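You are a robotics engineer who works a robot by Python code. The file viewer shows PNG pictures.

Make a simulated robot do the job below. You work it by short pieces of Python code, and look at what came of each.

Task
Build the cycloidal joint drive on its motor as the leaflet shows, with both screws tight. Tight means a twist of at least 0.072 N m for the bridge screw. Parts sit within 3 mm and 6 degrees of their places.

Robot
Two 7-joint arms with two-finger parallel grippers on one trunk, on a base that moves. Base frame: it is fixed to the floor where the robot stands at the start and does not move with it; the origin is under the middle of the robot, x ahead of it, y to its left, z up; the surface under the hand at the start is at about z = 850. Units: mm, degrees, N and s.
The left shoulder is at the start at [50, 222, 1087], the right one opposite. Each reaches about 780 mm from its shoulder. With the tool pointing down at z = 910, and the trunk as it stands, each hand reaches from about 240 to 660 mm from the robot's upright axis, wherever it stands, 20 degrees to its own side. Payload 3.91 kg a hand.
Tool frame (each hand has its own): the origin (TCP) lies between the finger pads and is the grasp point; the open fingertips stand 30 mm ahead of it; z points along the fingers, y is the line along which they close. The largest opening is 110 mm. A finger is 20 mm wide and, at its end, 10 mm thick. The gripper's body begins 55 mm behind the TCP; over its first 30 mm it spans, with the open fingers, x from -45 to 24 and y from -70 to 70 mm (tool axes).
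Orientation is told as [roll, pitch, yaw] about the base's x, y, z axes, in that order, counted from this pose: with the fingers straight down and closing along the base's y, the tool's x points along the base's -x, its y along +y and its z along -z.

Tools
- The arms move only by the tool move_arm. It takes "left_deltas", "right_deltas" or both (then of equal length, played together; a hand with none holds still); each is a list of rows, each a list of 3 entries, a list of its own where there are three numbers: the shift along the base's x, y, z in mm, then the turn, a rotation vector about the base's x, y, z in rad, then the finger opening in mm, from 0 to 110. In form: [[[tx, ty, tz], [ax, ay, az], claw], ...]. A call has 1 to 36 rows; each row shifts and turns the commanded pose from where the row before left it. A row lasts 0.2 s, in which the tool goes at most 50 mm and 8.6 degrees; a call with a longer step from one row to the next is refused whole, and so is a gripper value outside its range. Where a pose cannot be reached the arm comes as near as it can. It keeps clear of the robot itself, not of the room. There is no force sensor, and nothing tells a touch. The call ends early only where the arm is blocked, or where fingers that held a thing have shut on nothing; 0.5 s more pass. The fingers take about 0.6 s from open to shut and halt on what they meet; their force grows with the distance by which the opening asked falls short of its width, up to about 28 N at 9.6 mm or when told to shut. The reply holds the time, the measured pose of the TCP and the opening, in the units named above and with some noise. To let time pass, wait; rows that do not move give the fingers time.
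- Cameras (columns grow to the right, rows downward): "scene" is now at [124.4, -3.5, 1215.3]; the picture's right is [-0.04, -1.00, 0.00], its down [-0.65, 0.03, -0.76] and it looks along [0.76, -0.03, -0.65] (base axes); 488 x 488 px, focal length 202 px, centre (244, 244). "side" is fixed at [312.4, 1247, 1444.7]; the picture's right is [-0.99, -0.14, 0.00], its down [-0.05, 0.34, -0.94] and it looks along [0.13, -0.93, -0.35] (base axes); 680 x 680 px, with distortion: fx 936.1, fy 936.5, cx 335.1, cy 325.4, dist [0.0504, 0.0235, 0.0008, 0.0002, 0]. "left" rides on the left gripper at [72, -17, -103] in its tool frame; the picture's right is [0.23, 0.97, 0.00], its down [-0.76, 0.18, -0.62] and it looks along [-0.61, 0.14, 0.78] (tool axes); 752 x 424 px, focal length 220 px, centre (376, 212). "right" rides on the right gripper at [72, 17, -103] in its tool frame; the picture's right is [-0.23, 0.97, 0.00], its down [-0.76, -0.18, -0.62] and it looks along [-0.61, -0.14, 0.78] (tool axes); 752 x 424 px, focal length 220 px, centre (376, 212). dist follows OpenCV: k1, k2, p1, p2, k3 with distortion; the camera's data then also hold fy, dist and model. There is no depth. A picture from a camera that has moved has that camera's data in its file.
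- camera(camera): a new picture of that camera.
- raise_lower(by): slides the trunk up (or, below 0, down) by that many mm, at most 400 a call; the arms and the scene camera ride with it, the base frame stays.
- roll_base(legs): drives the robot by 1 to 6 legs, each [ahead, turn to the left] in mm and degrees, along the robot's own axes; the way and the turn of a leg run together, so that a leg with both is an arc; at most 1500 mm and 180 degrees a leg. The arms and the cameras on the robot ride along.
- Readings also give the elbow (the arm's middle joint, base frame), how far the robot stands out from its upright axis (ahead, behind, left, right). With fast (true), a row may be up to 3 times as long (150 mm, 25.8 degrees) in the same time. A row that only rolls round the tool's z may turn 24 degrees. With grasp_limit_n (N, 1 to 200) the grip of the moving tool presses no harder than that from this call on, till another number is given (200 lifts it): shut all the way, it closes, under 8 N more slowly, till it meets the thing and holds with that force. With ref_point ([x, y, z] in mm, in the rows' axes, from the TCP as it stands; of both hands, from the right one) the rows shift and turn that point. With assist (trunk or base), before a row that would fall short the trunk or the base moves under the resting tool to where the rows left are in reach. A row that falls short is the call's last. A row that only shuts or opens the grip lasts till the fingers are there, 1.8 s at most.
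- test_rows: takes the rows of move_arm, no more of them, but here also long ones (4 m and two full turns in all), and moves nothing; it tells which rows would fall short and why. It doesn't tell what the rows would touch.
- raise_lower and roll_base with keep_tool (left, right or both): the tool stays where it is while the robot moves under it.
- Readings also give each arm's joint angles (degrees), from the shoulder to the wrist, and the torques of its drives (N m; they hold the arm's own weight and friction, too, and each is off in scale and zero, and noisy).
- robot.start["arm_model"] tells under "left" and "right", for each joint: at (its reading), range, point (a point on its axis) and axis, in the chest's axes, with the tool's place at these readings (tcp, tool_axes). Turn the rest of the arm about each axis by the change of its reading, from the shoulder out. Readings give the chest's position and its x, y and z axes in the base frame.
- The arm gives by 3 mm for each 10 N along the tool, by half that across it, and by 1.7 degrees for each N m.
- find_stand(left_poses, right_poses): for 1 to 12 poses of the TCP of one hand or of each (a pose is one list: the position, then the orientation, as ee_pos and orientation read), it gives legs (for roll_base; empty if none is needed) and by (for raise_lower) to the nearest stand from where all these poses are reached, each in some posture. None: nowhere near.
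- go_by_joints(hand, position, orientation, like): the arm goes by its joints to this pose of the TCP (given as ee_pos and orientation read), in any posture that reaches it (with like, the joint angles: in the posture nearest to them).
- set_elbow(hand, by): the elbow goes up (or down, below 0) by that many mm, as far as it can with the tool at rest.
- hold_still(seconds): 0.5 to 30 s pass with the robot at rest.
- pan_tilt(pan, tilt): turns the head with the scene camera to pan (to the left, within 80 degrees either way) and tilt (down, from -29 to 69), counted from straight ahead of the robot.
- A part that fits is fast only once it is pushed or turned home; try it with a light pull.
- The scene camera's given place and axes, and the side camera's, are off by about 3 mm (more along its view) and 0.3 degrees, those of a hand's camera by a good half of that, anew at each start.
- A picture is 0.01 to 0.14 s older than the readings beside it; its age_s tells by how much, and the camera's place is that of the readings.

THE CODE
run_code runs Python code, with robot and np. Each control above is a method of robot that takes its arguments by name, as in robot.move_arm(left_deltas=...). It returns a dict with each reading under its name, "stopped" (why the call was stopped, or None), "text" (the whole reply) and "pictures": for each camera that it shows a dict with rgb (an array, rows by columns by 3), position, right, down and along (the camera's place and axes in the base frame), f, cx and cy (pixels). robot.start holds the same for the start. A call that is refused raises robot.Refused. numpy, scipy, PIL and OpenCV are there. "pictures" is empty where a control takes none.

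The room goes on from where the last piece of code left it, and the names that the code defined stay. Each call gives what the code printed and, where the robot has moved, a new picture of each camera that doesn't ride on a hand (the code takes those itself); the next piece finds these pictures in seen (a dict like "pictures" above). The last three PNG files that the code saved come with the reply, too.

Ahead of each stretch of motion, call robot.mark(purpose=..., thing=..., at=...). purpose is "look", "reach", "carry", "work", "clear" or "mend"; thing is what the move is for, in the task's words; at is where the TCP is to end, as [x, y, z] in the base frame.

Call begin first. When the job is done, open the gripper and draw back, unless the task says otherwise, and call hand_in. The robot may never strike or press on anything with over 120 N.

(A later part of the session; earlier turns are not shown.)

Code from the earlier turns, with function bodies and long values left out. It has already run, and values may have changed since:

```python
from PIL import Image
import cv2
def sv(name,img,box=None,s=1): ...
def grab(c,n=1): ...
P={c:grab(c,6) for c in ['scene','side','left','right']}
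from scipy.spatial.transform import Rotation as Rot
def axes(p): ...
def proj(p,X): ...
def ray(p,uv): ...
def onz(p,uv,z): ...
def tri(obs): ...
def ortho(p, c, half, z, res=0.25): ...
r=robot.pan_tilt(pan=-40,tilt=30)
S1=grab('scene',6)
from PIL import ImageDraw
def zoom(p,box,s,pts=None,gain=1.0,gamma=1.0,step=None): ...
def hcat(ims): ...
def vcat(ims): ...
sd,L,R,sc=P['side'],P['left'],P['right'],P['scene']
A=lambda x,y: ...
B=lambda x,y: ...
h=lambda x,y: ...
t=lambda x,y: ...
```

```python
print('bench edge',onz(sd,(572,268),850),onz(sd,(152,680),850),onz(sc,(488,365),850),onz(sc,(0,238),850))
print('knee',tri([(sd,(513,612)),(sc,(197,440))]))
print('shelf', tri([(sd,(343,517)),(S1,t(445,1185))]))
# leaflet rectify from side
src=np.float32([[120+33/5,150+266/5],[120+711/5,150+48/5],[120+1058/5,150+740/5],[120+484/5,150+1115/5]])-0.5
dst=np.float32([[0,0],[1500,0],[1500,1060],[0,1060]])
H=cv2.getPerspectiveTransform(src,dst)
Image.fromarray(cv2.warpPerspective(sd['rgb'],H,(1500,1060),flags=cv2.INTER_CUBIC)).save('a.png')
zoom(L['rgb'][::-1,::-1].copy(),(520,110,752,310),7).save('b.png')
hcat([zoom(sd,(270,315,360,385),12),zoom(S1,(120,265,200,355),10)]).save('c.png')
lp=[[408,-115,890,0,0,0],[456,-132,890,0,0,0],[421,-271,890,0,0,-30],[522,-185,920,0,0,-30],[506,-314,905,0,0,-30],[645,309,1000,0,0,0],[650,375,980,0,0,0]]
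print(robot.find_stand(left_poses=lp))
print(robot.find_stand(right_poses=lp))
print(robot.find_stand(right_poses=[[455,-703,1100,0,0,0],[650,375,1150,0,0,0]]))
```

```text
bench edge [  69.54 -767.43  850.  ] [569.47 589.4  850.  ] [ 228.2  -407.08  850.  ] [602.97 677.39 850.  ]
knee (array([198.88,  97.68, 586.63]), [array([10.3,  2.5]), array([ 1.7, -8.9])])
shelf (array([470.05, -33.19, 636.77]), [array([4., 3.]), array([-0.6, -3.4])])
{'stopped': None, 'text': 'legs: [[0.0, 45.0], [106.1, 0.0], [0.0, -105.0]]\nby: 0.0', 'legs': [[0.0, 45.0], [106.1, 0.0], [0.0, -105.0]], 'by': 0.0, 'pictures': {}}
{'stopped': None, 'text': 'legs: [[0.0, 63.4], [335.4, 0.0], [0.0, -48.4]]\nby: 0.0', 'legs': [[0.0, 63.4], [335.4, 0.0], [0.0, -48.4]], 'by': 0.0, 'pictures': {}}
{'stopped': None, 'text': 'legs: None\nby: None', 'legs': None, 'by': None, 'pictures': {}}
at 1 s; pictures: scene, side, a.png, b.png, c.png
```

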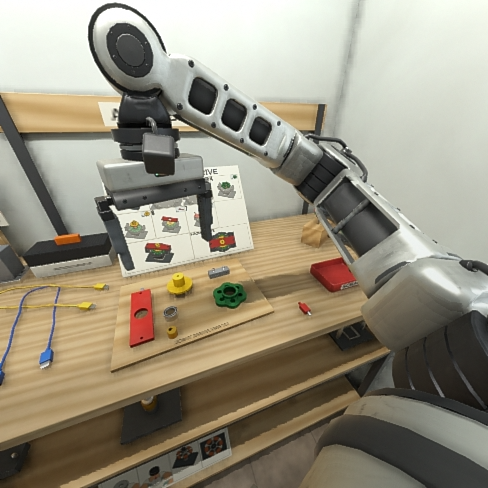

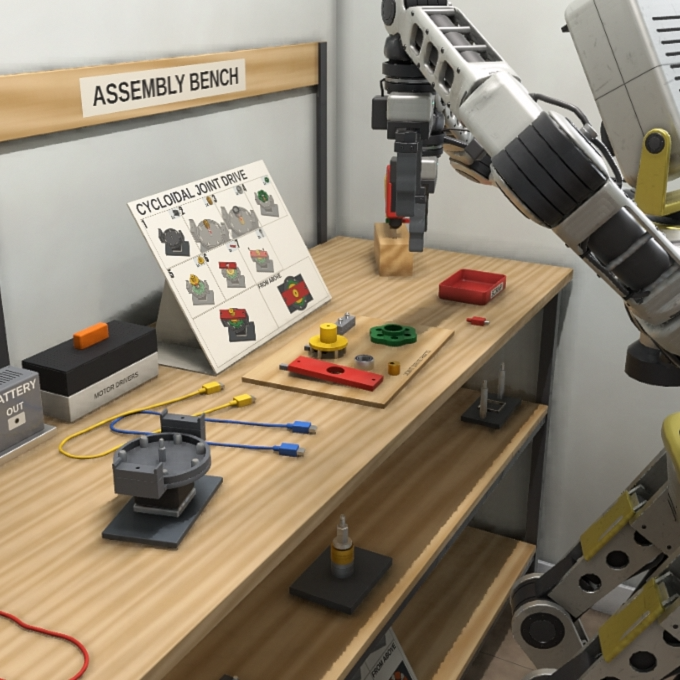

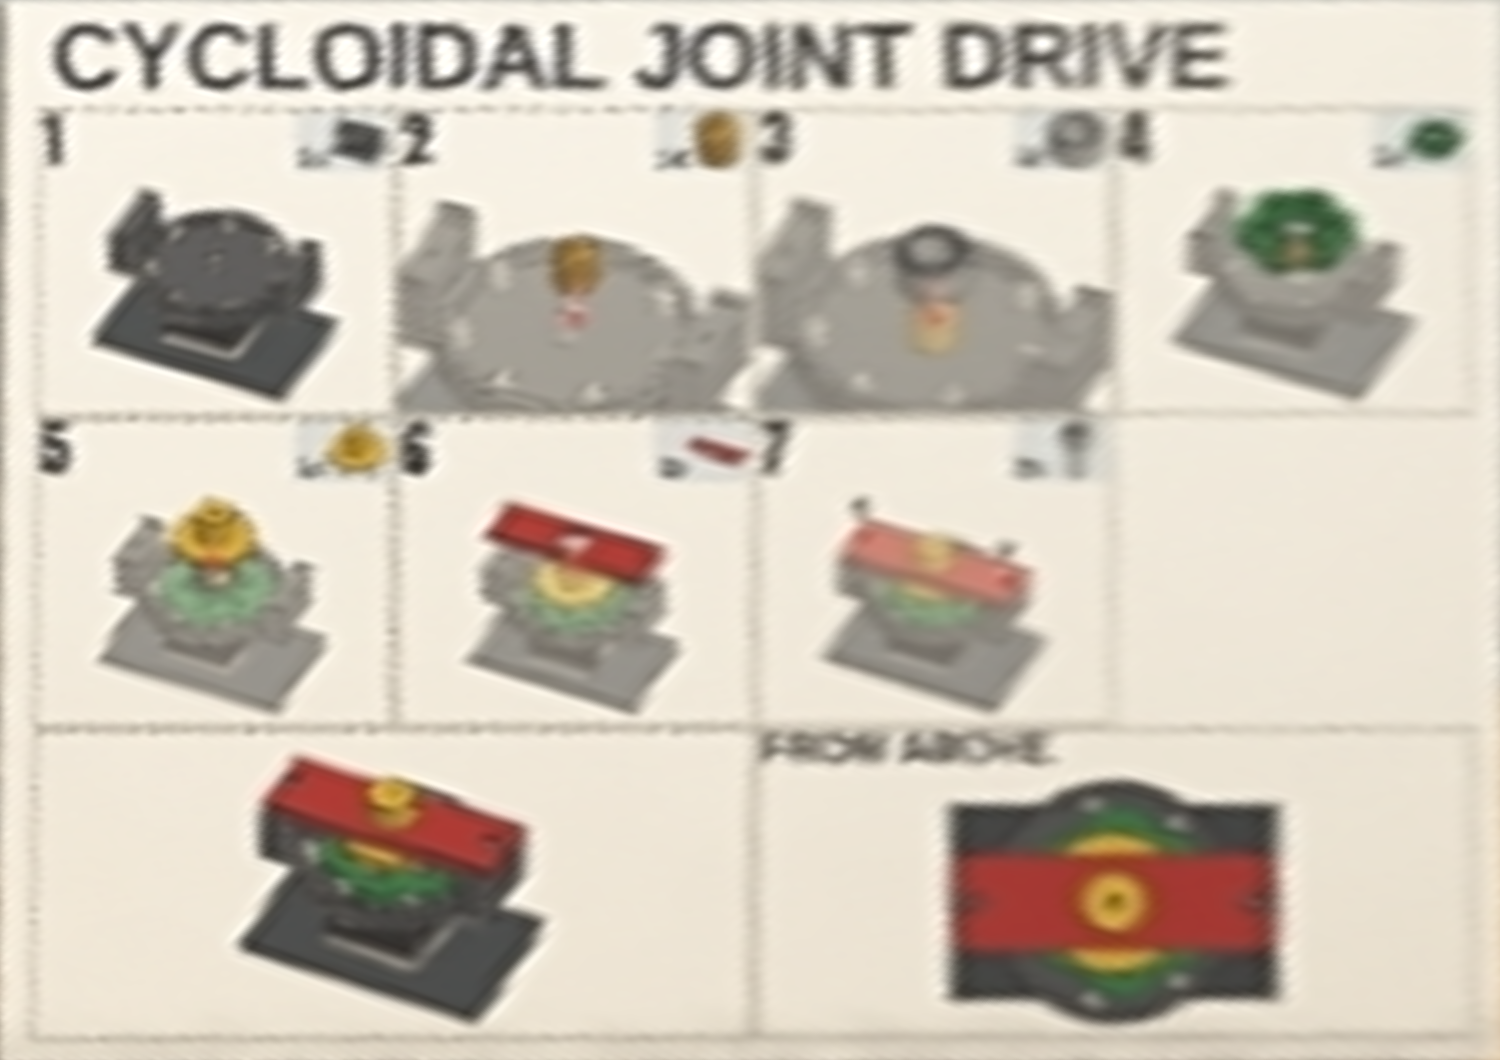

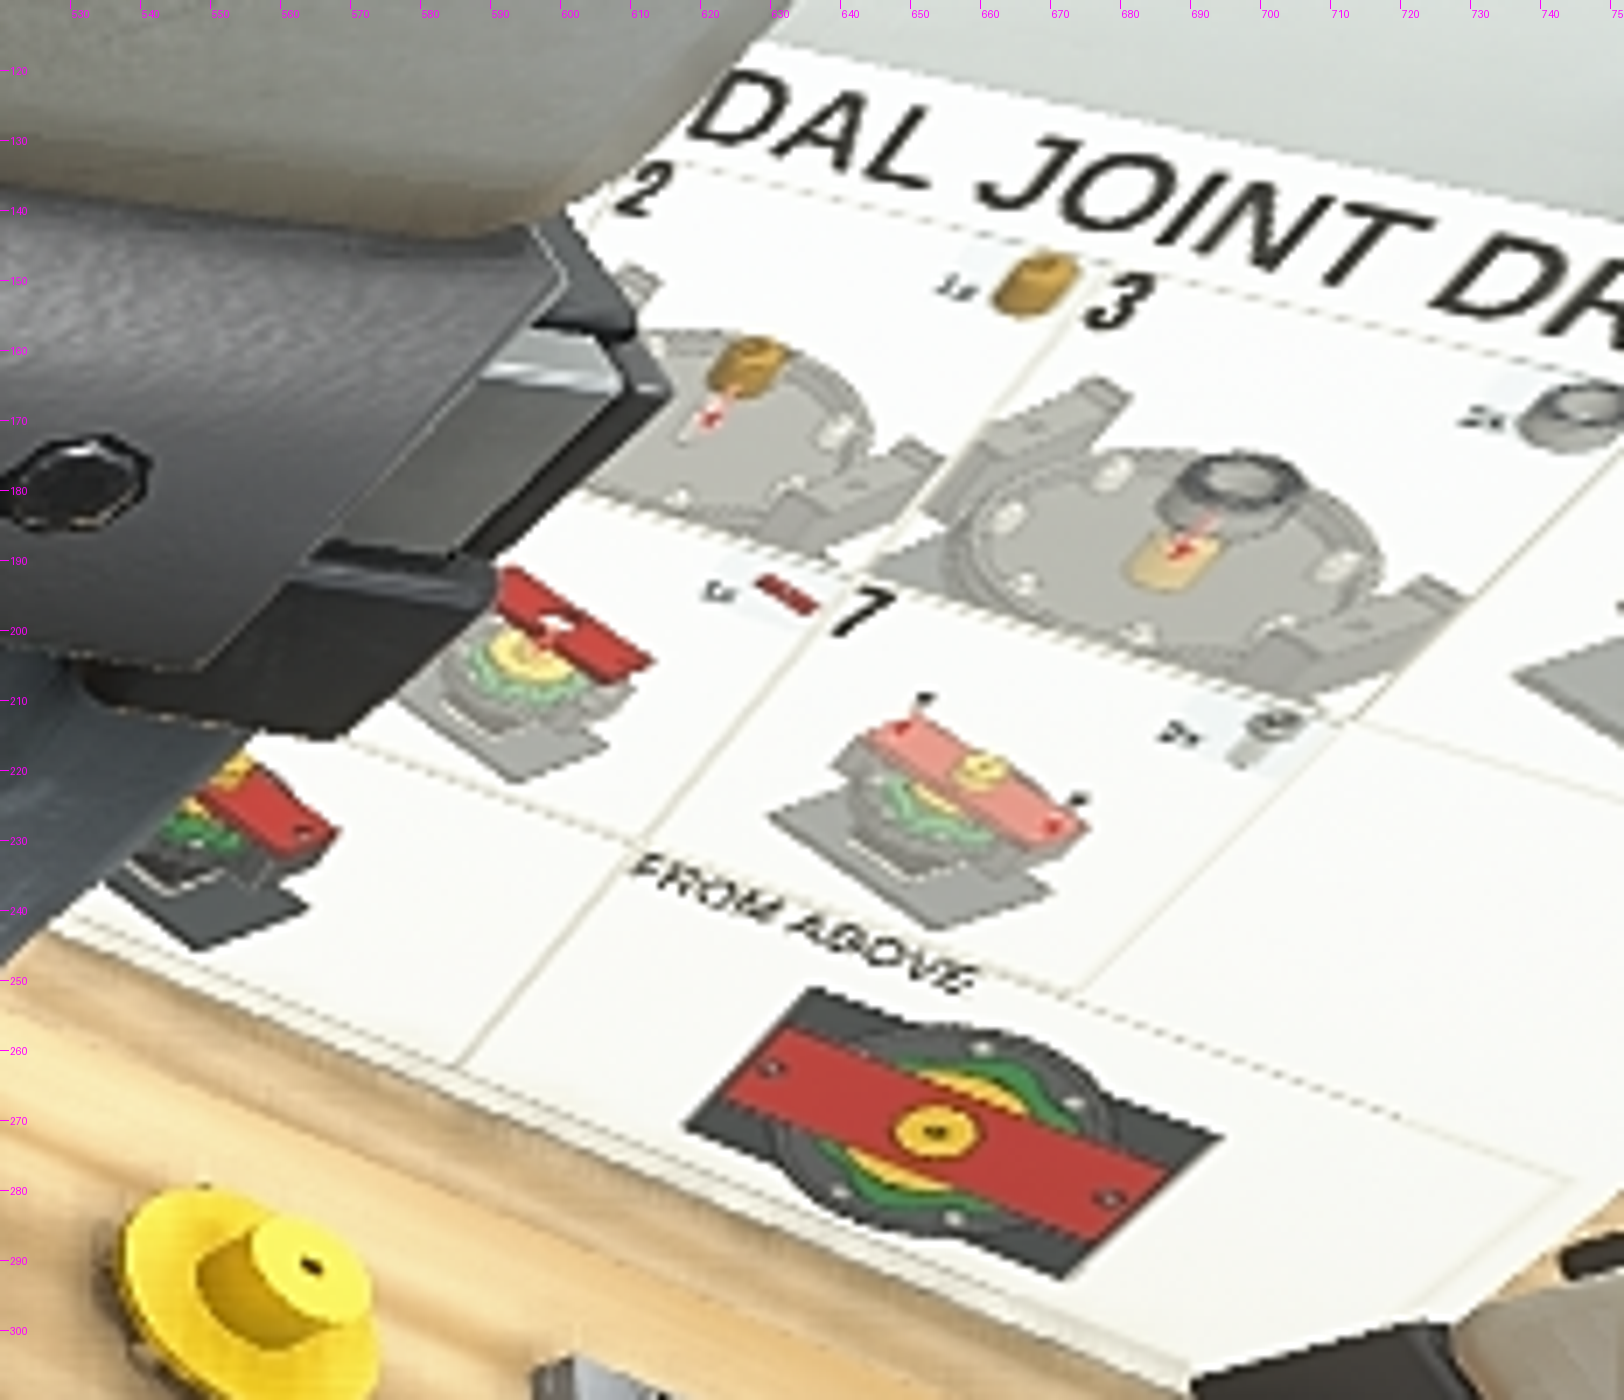

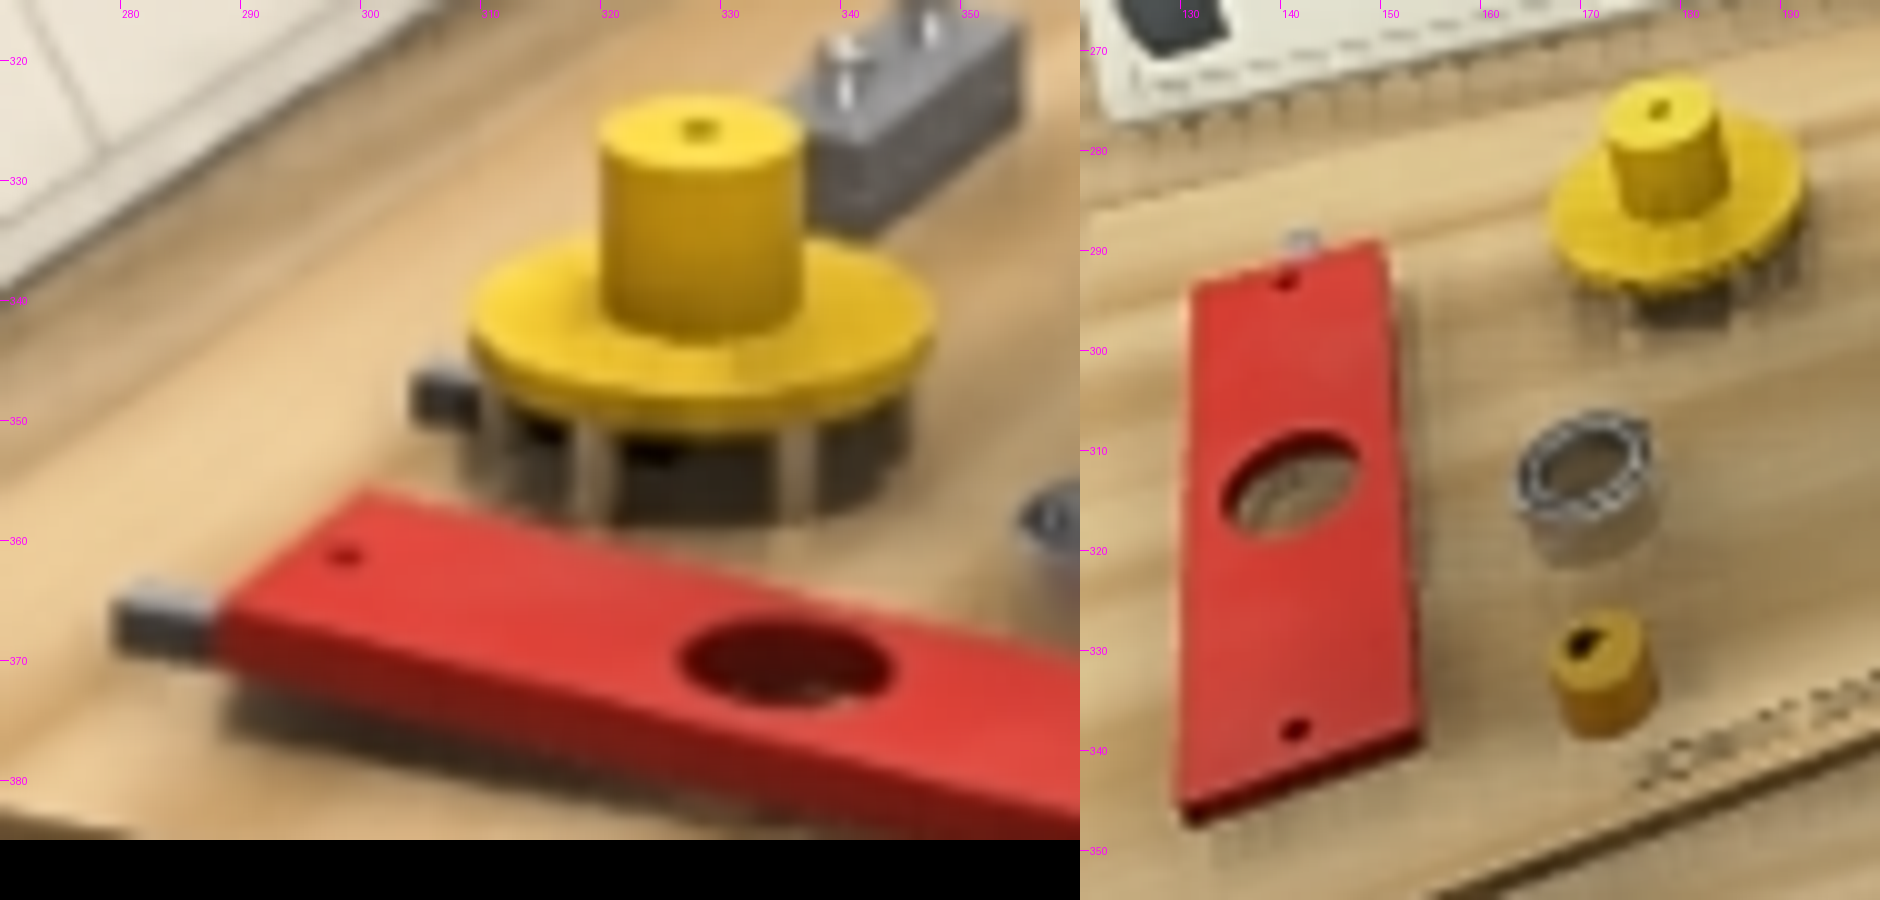

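```python
sd0=grab('side',12); L0=grab('left',10); R0=grab('right',10)
robot.mark(purpose='reach',thing='eccentric cam',at=[334,-227,1220])
r=robot.roll_base(legs=[[0,-55]])
print(r['text'])
L1=grab('left',8);R1=grab('right',8);S2=grab('scene',8);sd1=grab('side',8)
sv('a.png',L1['rgb'],s=2);sv('b.png',R1['rgb'],s=2)
hcat([zoom(sd1,(360,140,440,290),7),zoom(S2,(20,100,170,290),5)]).save('c.png')
```

```text
time_s: 4.3
left_ee_pos: [337.3, -222.7, 1220.1]
left_orientation: [0.0, 0.0, -54.0]
left_gripper_width: 109.8
left_joint angles: [135.5, 30.5, -91.4, 82.2, -51.6, 115.2, -119.8]
left_joint torques: [10.73, -0.57, 5.89, -2.26, -0.07, -0.11, -0.06]
left_elbow: [425.6, 19.7, 1275.9]
right_ee_pos: [107.3, -388.4, 1099.4]
right_orientation: [0.0, -0.1, -54.2]
right_gripper_width: 109.8
right_joint angles: [105.5, 36.4, -69.3, 103.5, 111.0, -115.1, 74.2]
right_joint torques: [7.93, -1.29, 5.79, -2.4, -0.23, -0.14, 0.01]
right_elbow: [-140.5, -461.1, 1162.9]
trunk travel left (down, up): [-329.0, 154.0]
robot x, y, heading: [-1.3, -1.2, -54.2]
stands out: [424.0, 293.0, 419.0, 452.0]
chest position: [0.4, -0.6, 1086.1]
chest axes: [[0.5863, -0.8101, 0.0], [0.8101, 0.5863, -0.0003], [0.0002, 0.0001, 1.0]]
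head pan, tilt: [-39.9, 30.1]
at 4 s; pictures: scene, side, a.png, b.png, c.png
```

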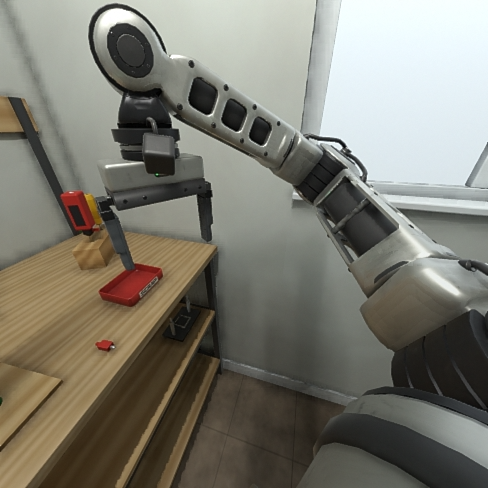

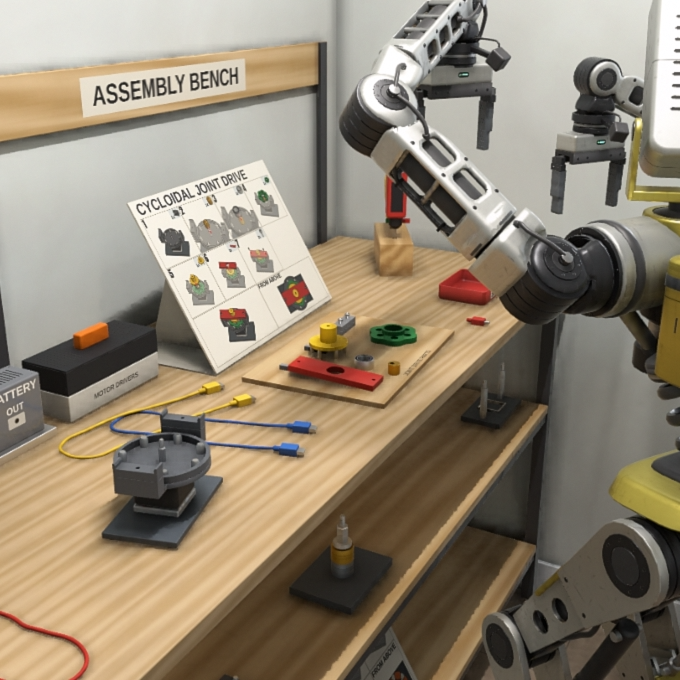

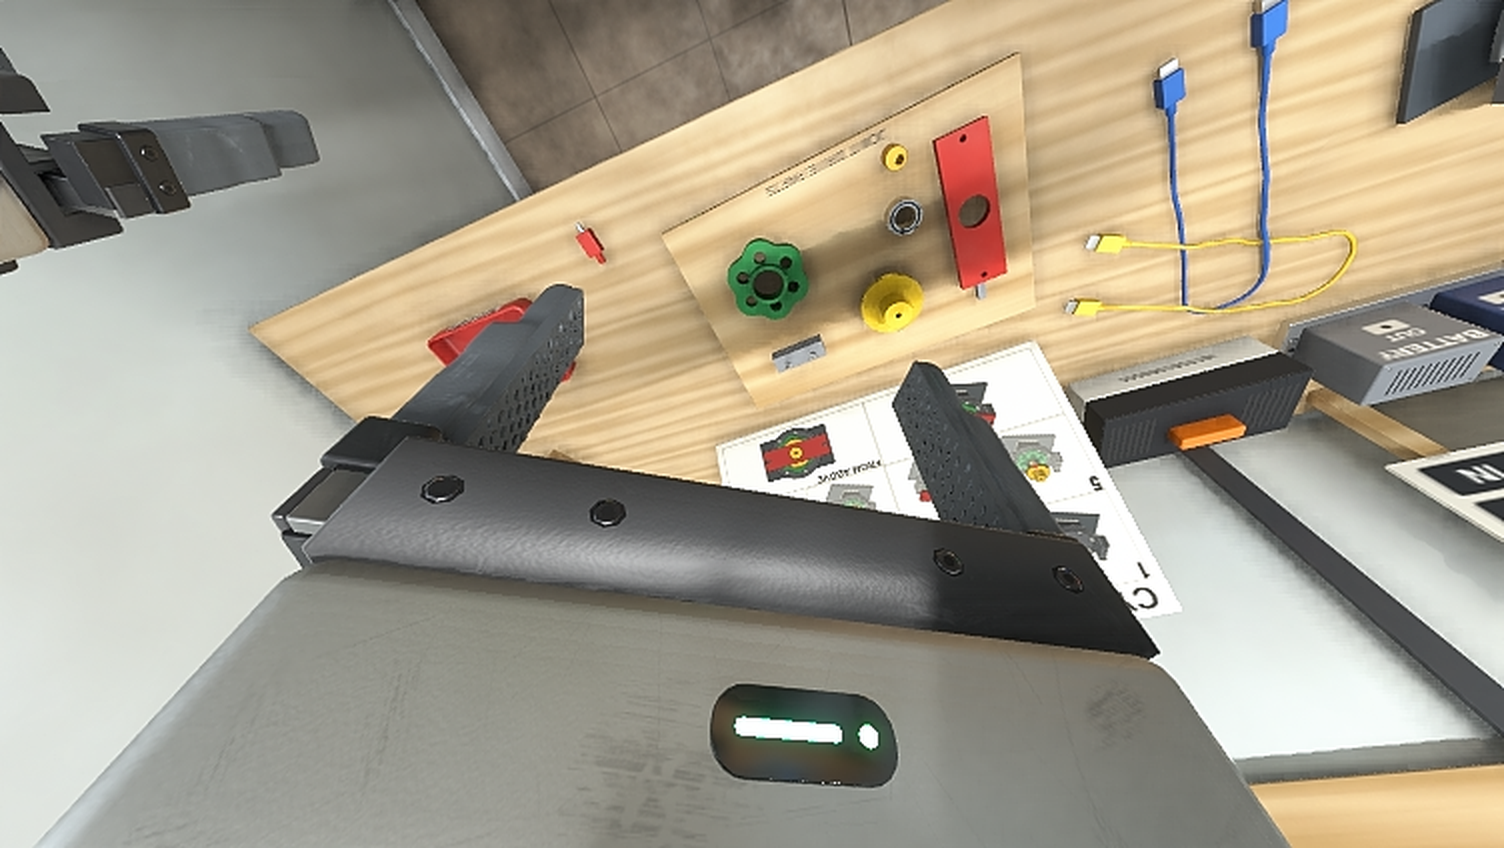

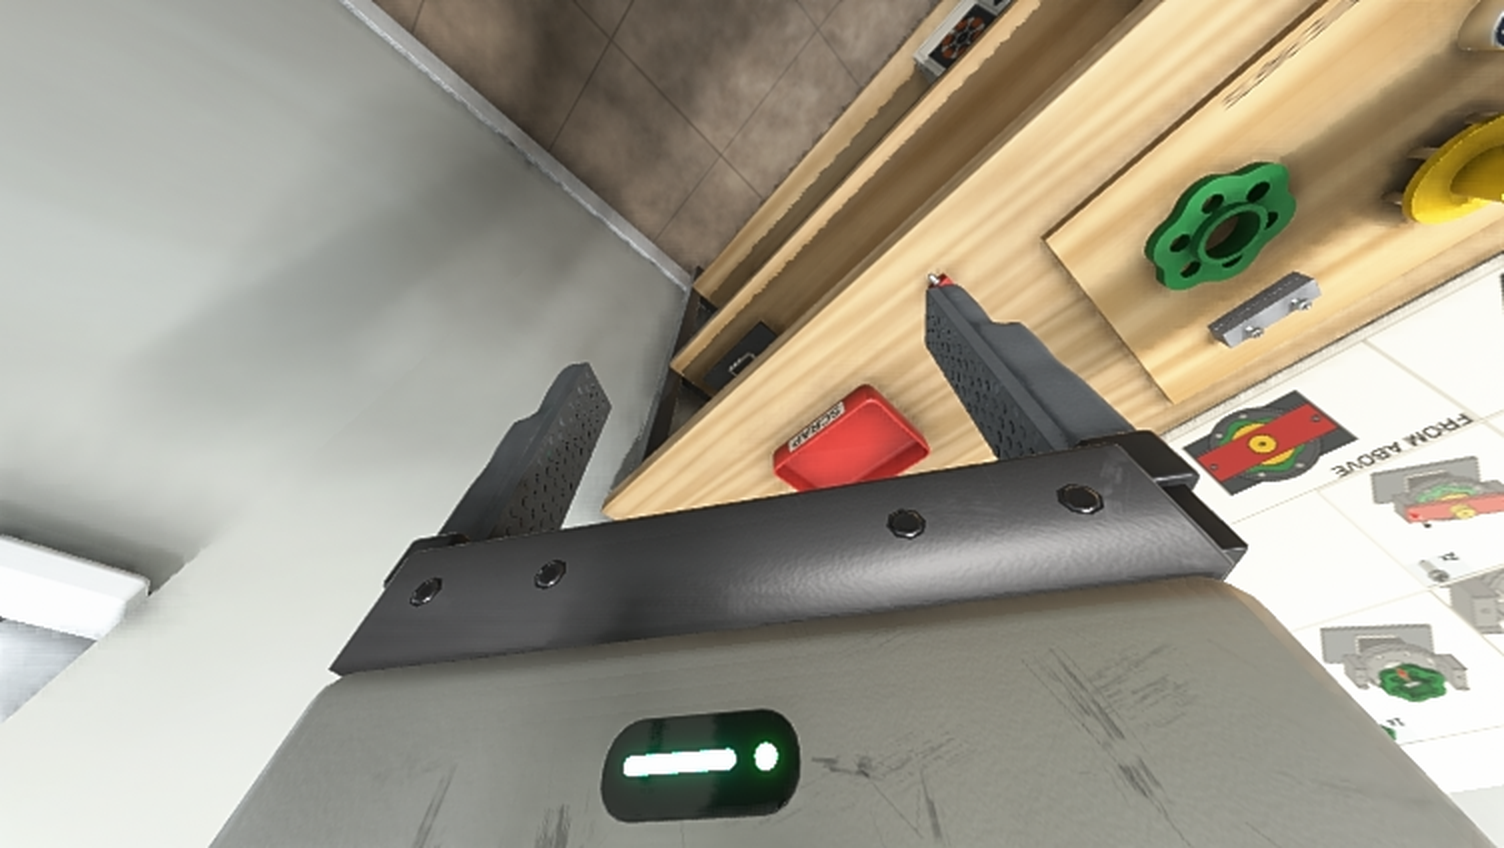

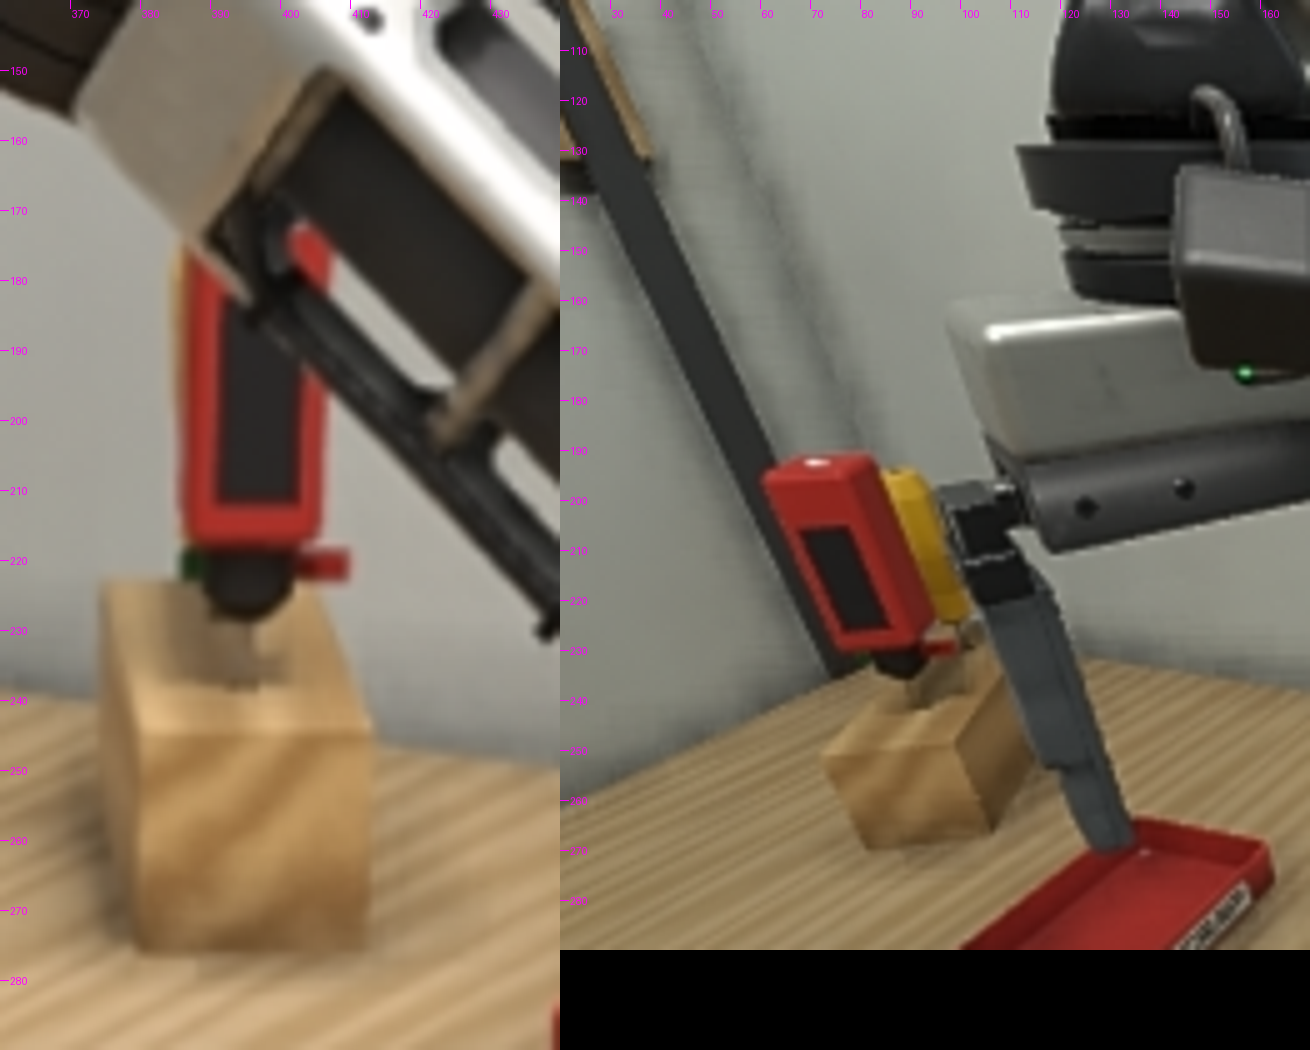

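```python
R_DOWN=np.diag([-1.,1,-1])
def Rtool(rpy): return Rot.from_euler('xyz',rpy,degrees=True).as_matrix()@R_DOWN
def rpy_of(Rm): return Rot.from_matrix(Rm@R_DOWN).as_euler('xyz',degrees=True)
class Arm: pass
arm={}
for hnd in ['left','right']:
    a=Arm();a.p=np.array(r[hnd+'_ee_pos'],float);a.R=Rtool([0,0,-54.1]);a.g=110.;arm[hnd]=a
last=r
def plan(way,hand='left',v=40.,w=7.,nmin=1,blend=25.,ease=True):
    """way: list of (pos,rpy or None,grip or None). Returns rows along a corner-rounded path."""
    a=arm[hand];ps=[a.p.copy()];Rs=[Rot.from_matrix(a.R)];gs=[a.g]
    for p,o,g in way:
        ps.append(np.array(p,float));Rs.append(Rs[-1] if o is None else Rot.from_matrix(Rtool(o) if np.ndim(o)==1 else o));gs.append(gs[-1] if g is None else g)
    T=[0.];PP=[ps[0]];Q=[Rs[0].as_quat()];G=[gs[0]]
    for i in range(1,len(ps)):
        rv=(Rs[i]*Rs[i-1].inv()).as_rotvec()
        d=max(np.linalg.norm(ps[i]-ps[i-1])/v,np.degrees(np.linalg.norm(rv))/w,1e-3)
        n=max(2,int(d*40))
        for k in range(1,n+1):
            f=k/n;PP.append(ps[i-1]+(ps[i]-ps[i-1])*f);q=(Rot.from_rotvec(rv*f)*Rs[i-1]).as_quat()
            if q@Q[-1]<0:q=-q
            Q.append(q);G.append(gs[i-1]+(gs[i]-gs[i-1])*f);T.append(T[-1]+d/n)
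    D=np.c_[np.array(PP),np.array(Q),G];T=np.array(T)
    k=min(int(blend/v*40),len(D)-1)
    if len(way)>1 and k>0:
        E=np.r_[2*D[0]-D[k:0:-1],D,2*D[-1]-D[-2:-k-2:-1]]
        D=np.stack([np.convolve(E[:,j],np.ones(2*k+1)/(2*k+1),'valid') for j in range(8)],1)
    n=max(nmin,int(np.ceil(T[-1]-1e-6)))
    if ease and T[-1]>0.6:
        n+=2;wt=np.ones(n);wt[0]=wt[-1]=0.3
        if n>3: wt[1]=wt[-2]=0.7
    else: wt=np.ones(n)
    ts=np.r_[0,np.cumsum(wt)]/wt.sum()*T[-1]
    S=np.stack([np.interp(ts,T,D[:,j]) for j in range(8)],1)
    rows=[]
    for i in range(1,len(S)):
        rv=(Rot.from_quat(S[i,3:7])*Rot.from_quat(S[i-1,3:7]).inv()).as_rotvec()
        rows.append([(S[i,:3]-S[i-1,:3]).tolist(),rv.tolist(),float(np.clip(S[i,7],0,110))])
    return rows,(ps[-1],Rs[-1].as_matrix(),gs[-1])
LOG=[]
def report(r,hand='left'):
    a=arm[hand]
    print('t',r['time_s'],'stopped',r['stopped'],'| cmd',a.p,rpy_of(a.R),'| meas',r[hand+'_ee_pos'],r[hand+'_orientation'],'w',r[hand+'_gripper_width'],'| d',np.array(r[hand+'_ee_pos'])-a.p)
    print('   q',r[hand+'_joint angles'],'tau',r[hand+'_joint torques'],'elbow',r[hand+'_elbow'],'chest',r['chest position'])
def go(way,hand='left',extra=0,lim=None,**kw):
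    global last
    rows,(p,Rm,g)=plan(way,hand,**kw)
    rows+= [[[0,0,0],[0,0,0],g]]*extra
    args={hand+'_deltas':rows}
    if lim: args['grasp_limit_n']=lim
    r=robot.move_arm(**args)
    a=arm[hand];a.p,a.R,a.g=p,Rm,g
    last=r;LOG.append((a.p.copy(),a.R.copy(),{k:v for k,v in r.items() if k!='pictures'}));report(r,hand)
    if r['stopped']: print(r['text'])
    return r
def grip(g,hand='left',lim=None):
    global last
    args={hand+'_deltas':[[[0,0,0],[0,0,0],g]]}
    if lim: args['grasp_limit_n']=lim
    r=robot.move_arm(**args);arm[hand].g=g;last=r;report(r,hand);return r
def test(way,hand='left',**kw):
    rows,_=plan(way,hand,**kw);print(len(rows),robot.test_rows(**{hand+'_deltas':rows})['text'])
hcat([ortho(p,(408,-116),20,877,0.1) for p in [L0,R0,L1,S1]]).save('a.png')
test([((408,-116,980),(0,0,-54),50),((408,-116,927),None,40)])
print(robot.test_rows(left_deltas=[[[71,107,-324],[0,0,0],40],[[0,0,100],[0,0,0],40],[[120,212,20],[0,0,1.1],40],[[117,213,0],[0,0,1.1],40],[[0,0,-60],[0,0,0],40],[[5,66,30],[0,0,0],40]])['text'])
```

```text
11 every row is in reach
every row is in reach
at 4 s; pictures: scene, side, a.png
```

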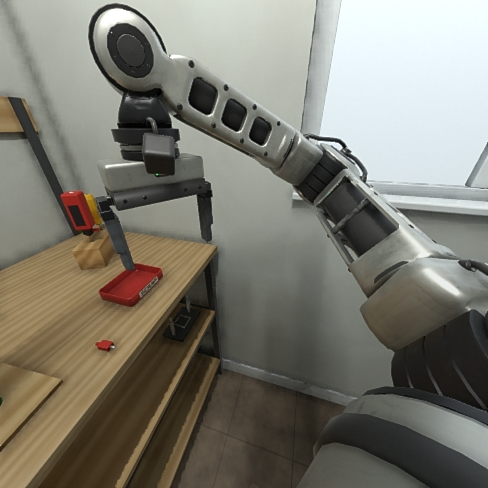

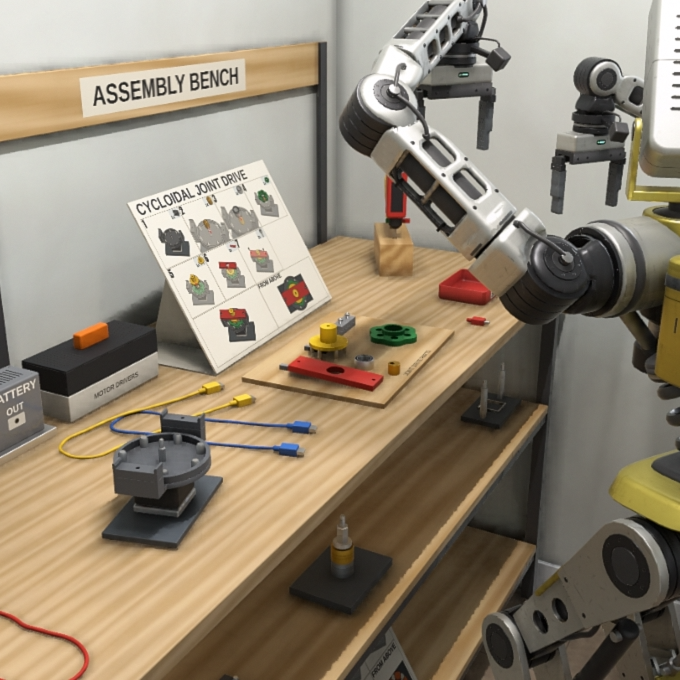

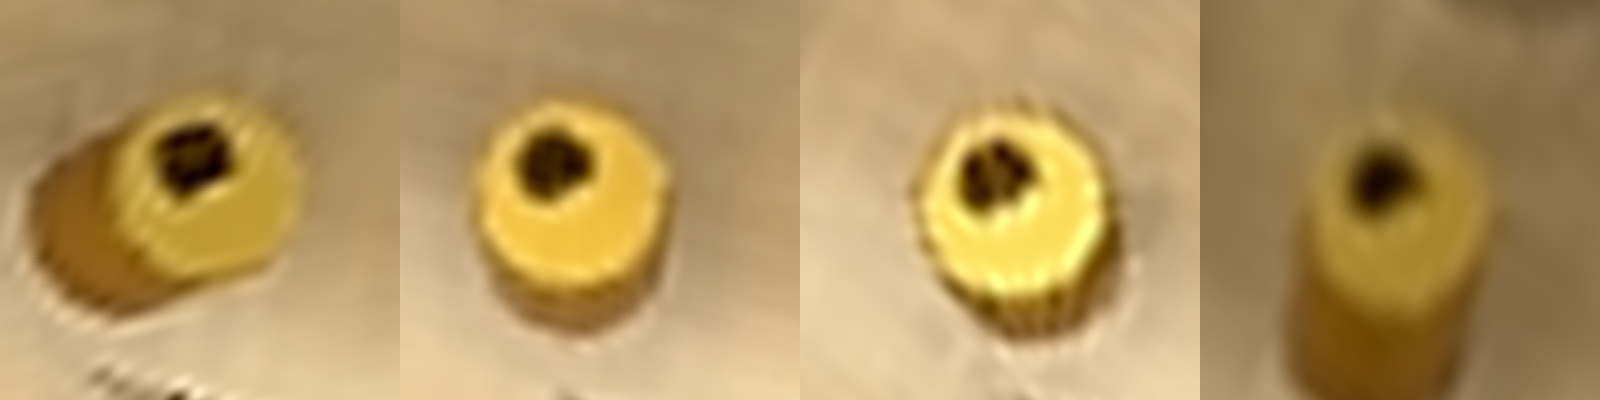

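```python
robot.mark(purpose='reach',thing='eccentric cam',at=[408,-115,896])
go([((408,-115,1000),(0,0,-54.1),50),((408,-115,922),None,40)],blend=50)
L2=grab('left',10);sd2=grab('side',8)
print({k:v for k,v in L2.items() if k!='rgb'})
sv('a.png',L2['rgb'],s=2)
uv=proj(L2,(408,-115,877))
hcat([zoom(L2,(uv[0]-60,uv[1]-50,uv[0]+60,uv[1]+50),8),ortho(L2,(408,-115),20,877,0.05)]).save('b.png')
zoom(sd2,(350,310,440,390),10).save('c.png')
```

```text
t 7.0 stopped None | cmd [ 408. -115.  922.] [  0.    0.  -54.1] | meas [406.5, -115.5, 921.4] [0.0, 0.0, -54.2] w 40.9 | d [-1.5 -0.5 -0.6]
   q [119.3, 69.0, -117.3, 129.5, -82.0, 83.9, -122.4] tau [8.46, -3.54, 6.85, -0.56, -0.06, 0.01, -0.11] elbow [494.6, 159.2, 1140.1] chest [0.2, -0.7, 1086.4]
{'position': array([ 350.9,  -66.6, 1024.5]), 'right': array([ 0.66,  0.75, -0.  ]), 'down': array([ 0.59, -0.51,  0.62]), 'along': array([ 0.47, -0.41, -0.78]), 'f': 220.4, 'cx': 376.0, 'cy': 212.0, 'age_s': 0.035}
at 7 s; pictures: scene, side, a.png, b.png, c.png
```

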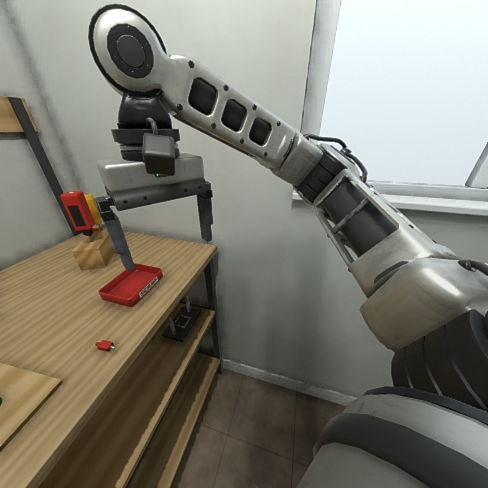

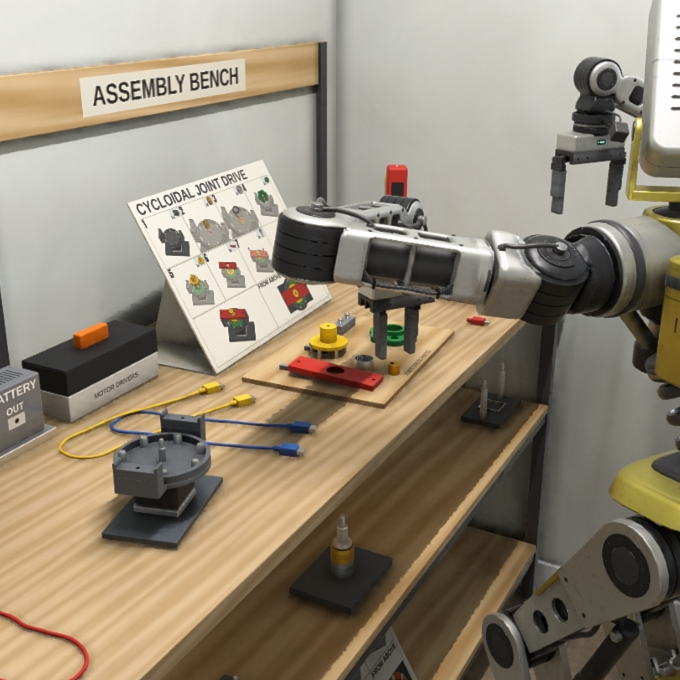

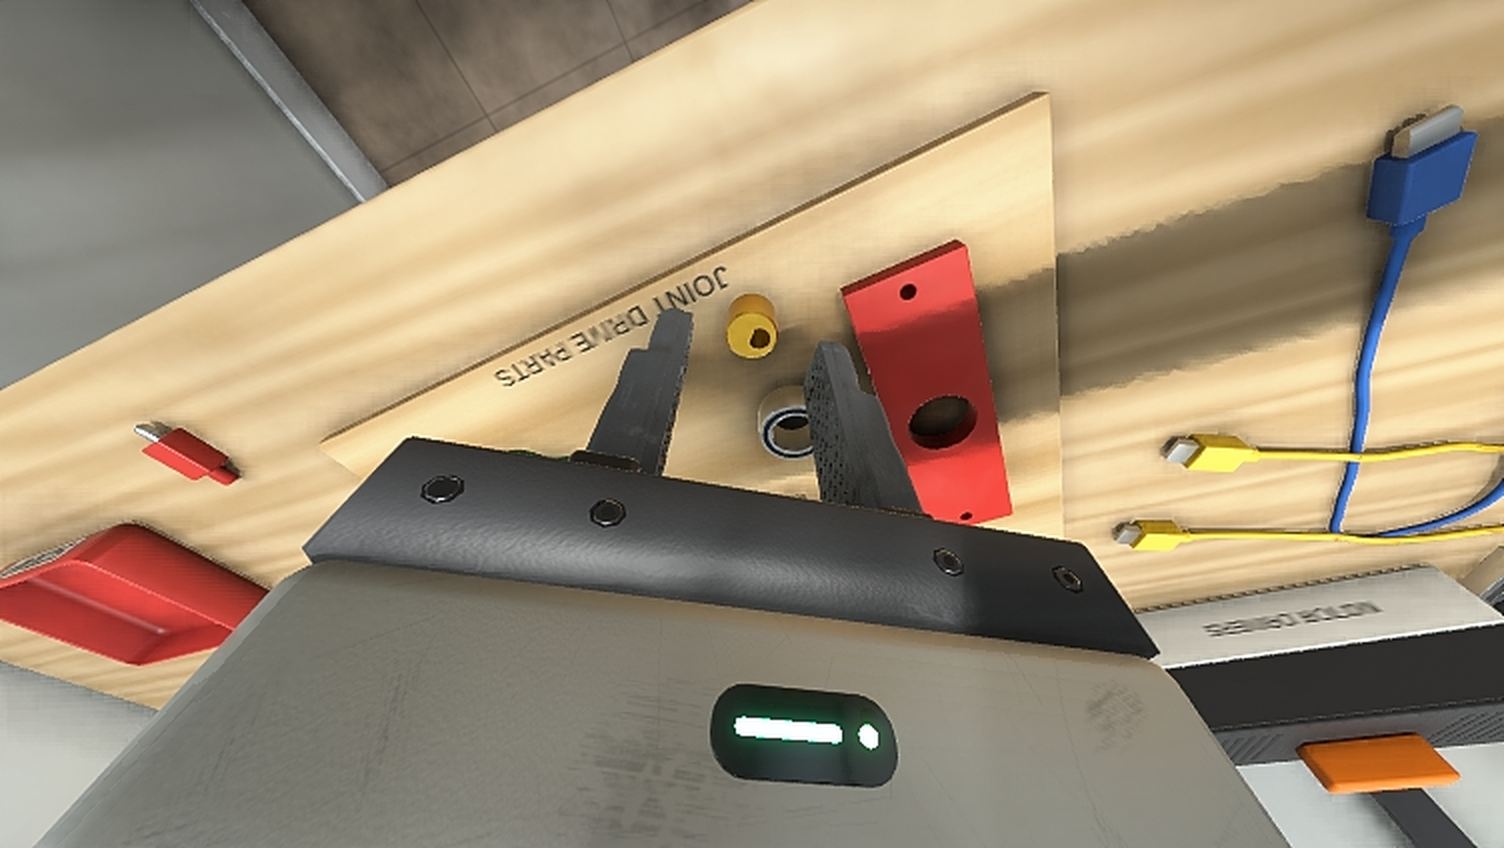

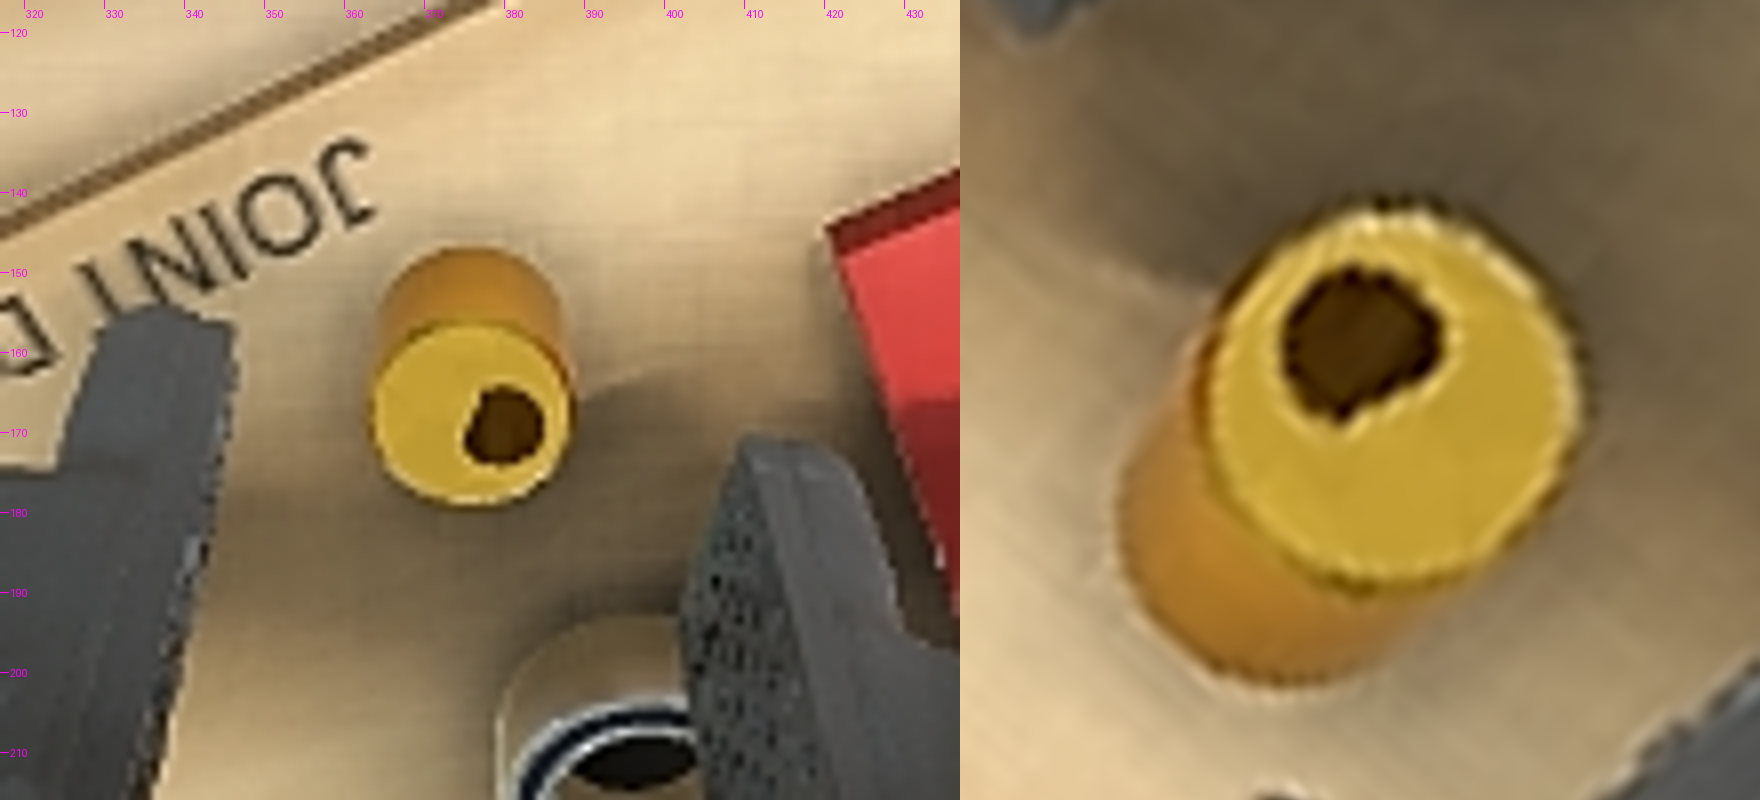

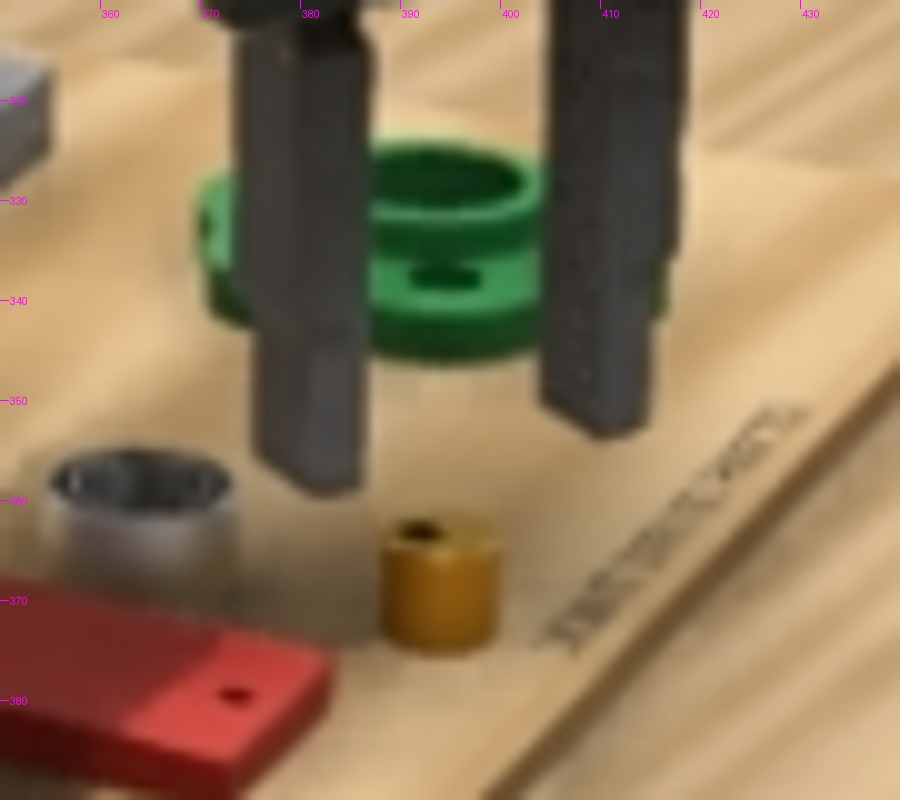

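```python
from scipy.ndimage import map_coordinates, gaussian_filter1d, spline_filter
def toolcam(p,r,hand='left'):
    Rm=Rtool(r[hand+'_orientation']);t=np.array(r[hand+'_ee_pos'])
    q=dict(p);q['position']=Rm.T@(p['position']-t)
    for k in ['right','down','along']:q[k]=Rm.T@p[k]
    return q
np.set_printoptions(precision=4)
for p_,r_ in [(L0,robot.start),(L1,r),(L2,last)]:
    q=toolcam(p_,r_);print(q['position'],q['right'],q['down'],q['along'])
np.set_printoptions(precision=2)
TC=toolcam(L2,last)
def fing(w): return np.array([[x,s*w/2,z] for s in(-1,1) for x in(-10,10) for z in np.arange(30,-31,-10)])
T1=dict(TC);T1['rgb']=L1['rgb'];T0=dict(TC);T0['rgb']=L0['rgb']
hcat([zoom(T0,(235,130,305,230),10,proj(TC,fing(109.8)),gamma=.7),zoom(T0,(435,170,515,270),10,proj(TC,fing(109.8)),gamma=.7)]).save('a.png')
zoom(TC,(305,140,445,250),10,proj(TC,fing(robot.camera(camera='left')['left_gripper_width'] if 'left_gripper_width' in robot.camera(camera='left') else 40.9)),gamma=.7).save('b.png')
print(robot.camera(camera='left')['text'])
```

```text
[  71.9805  -17.3196 -103.4049] [0.2263 0.974  0.0027] [-0.761   0.1786 -0.6235] [-0.608   0.139   0.7817]
[  73.0647  -17.3713 -103.3   ] [0.2262 0.9741 0.0007] [-0.7612  0.1771 -0.6239] [-0.6078  0.1406  0.7815]
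[  72.1847  -16.4907 -103.1   ] [0.2281 0.9736 0.0007] [-0.7623  0.1791 -0.6219] [-0.6056  0.1414  0.783 ]
taken
at 7 s; pictures: a.png, b.png
```

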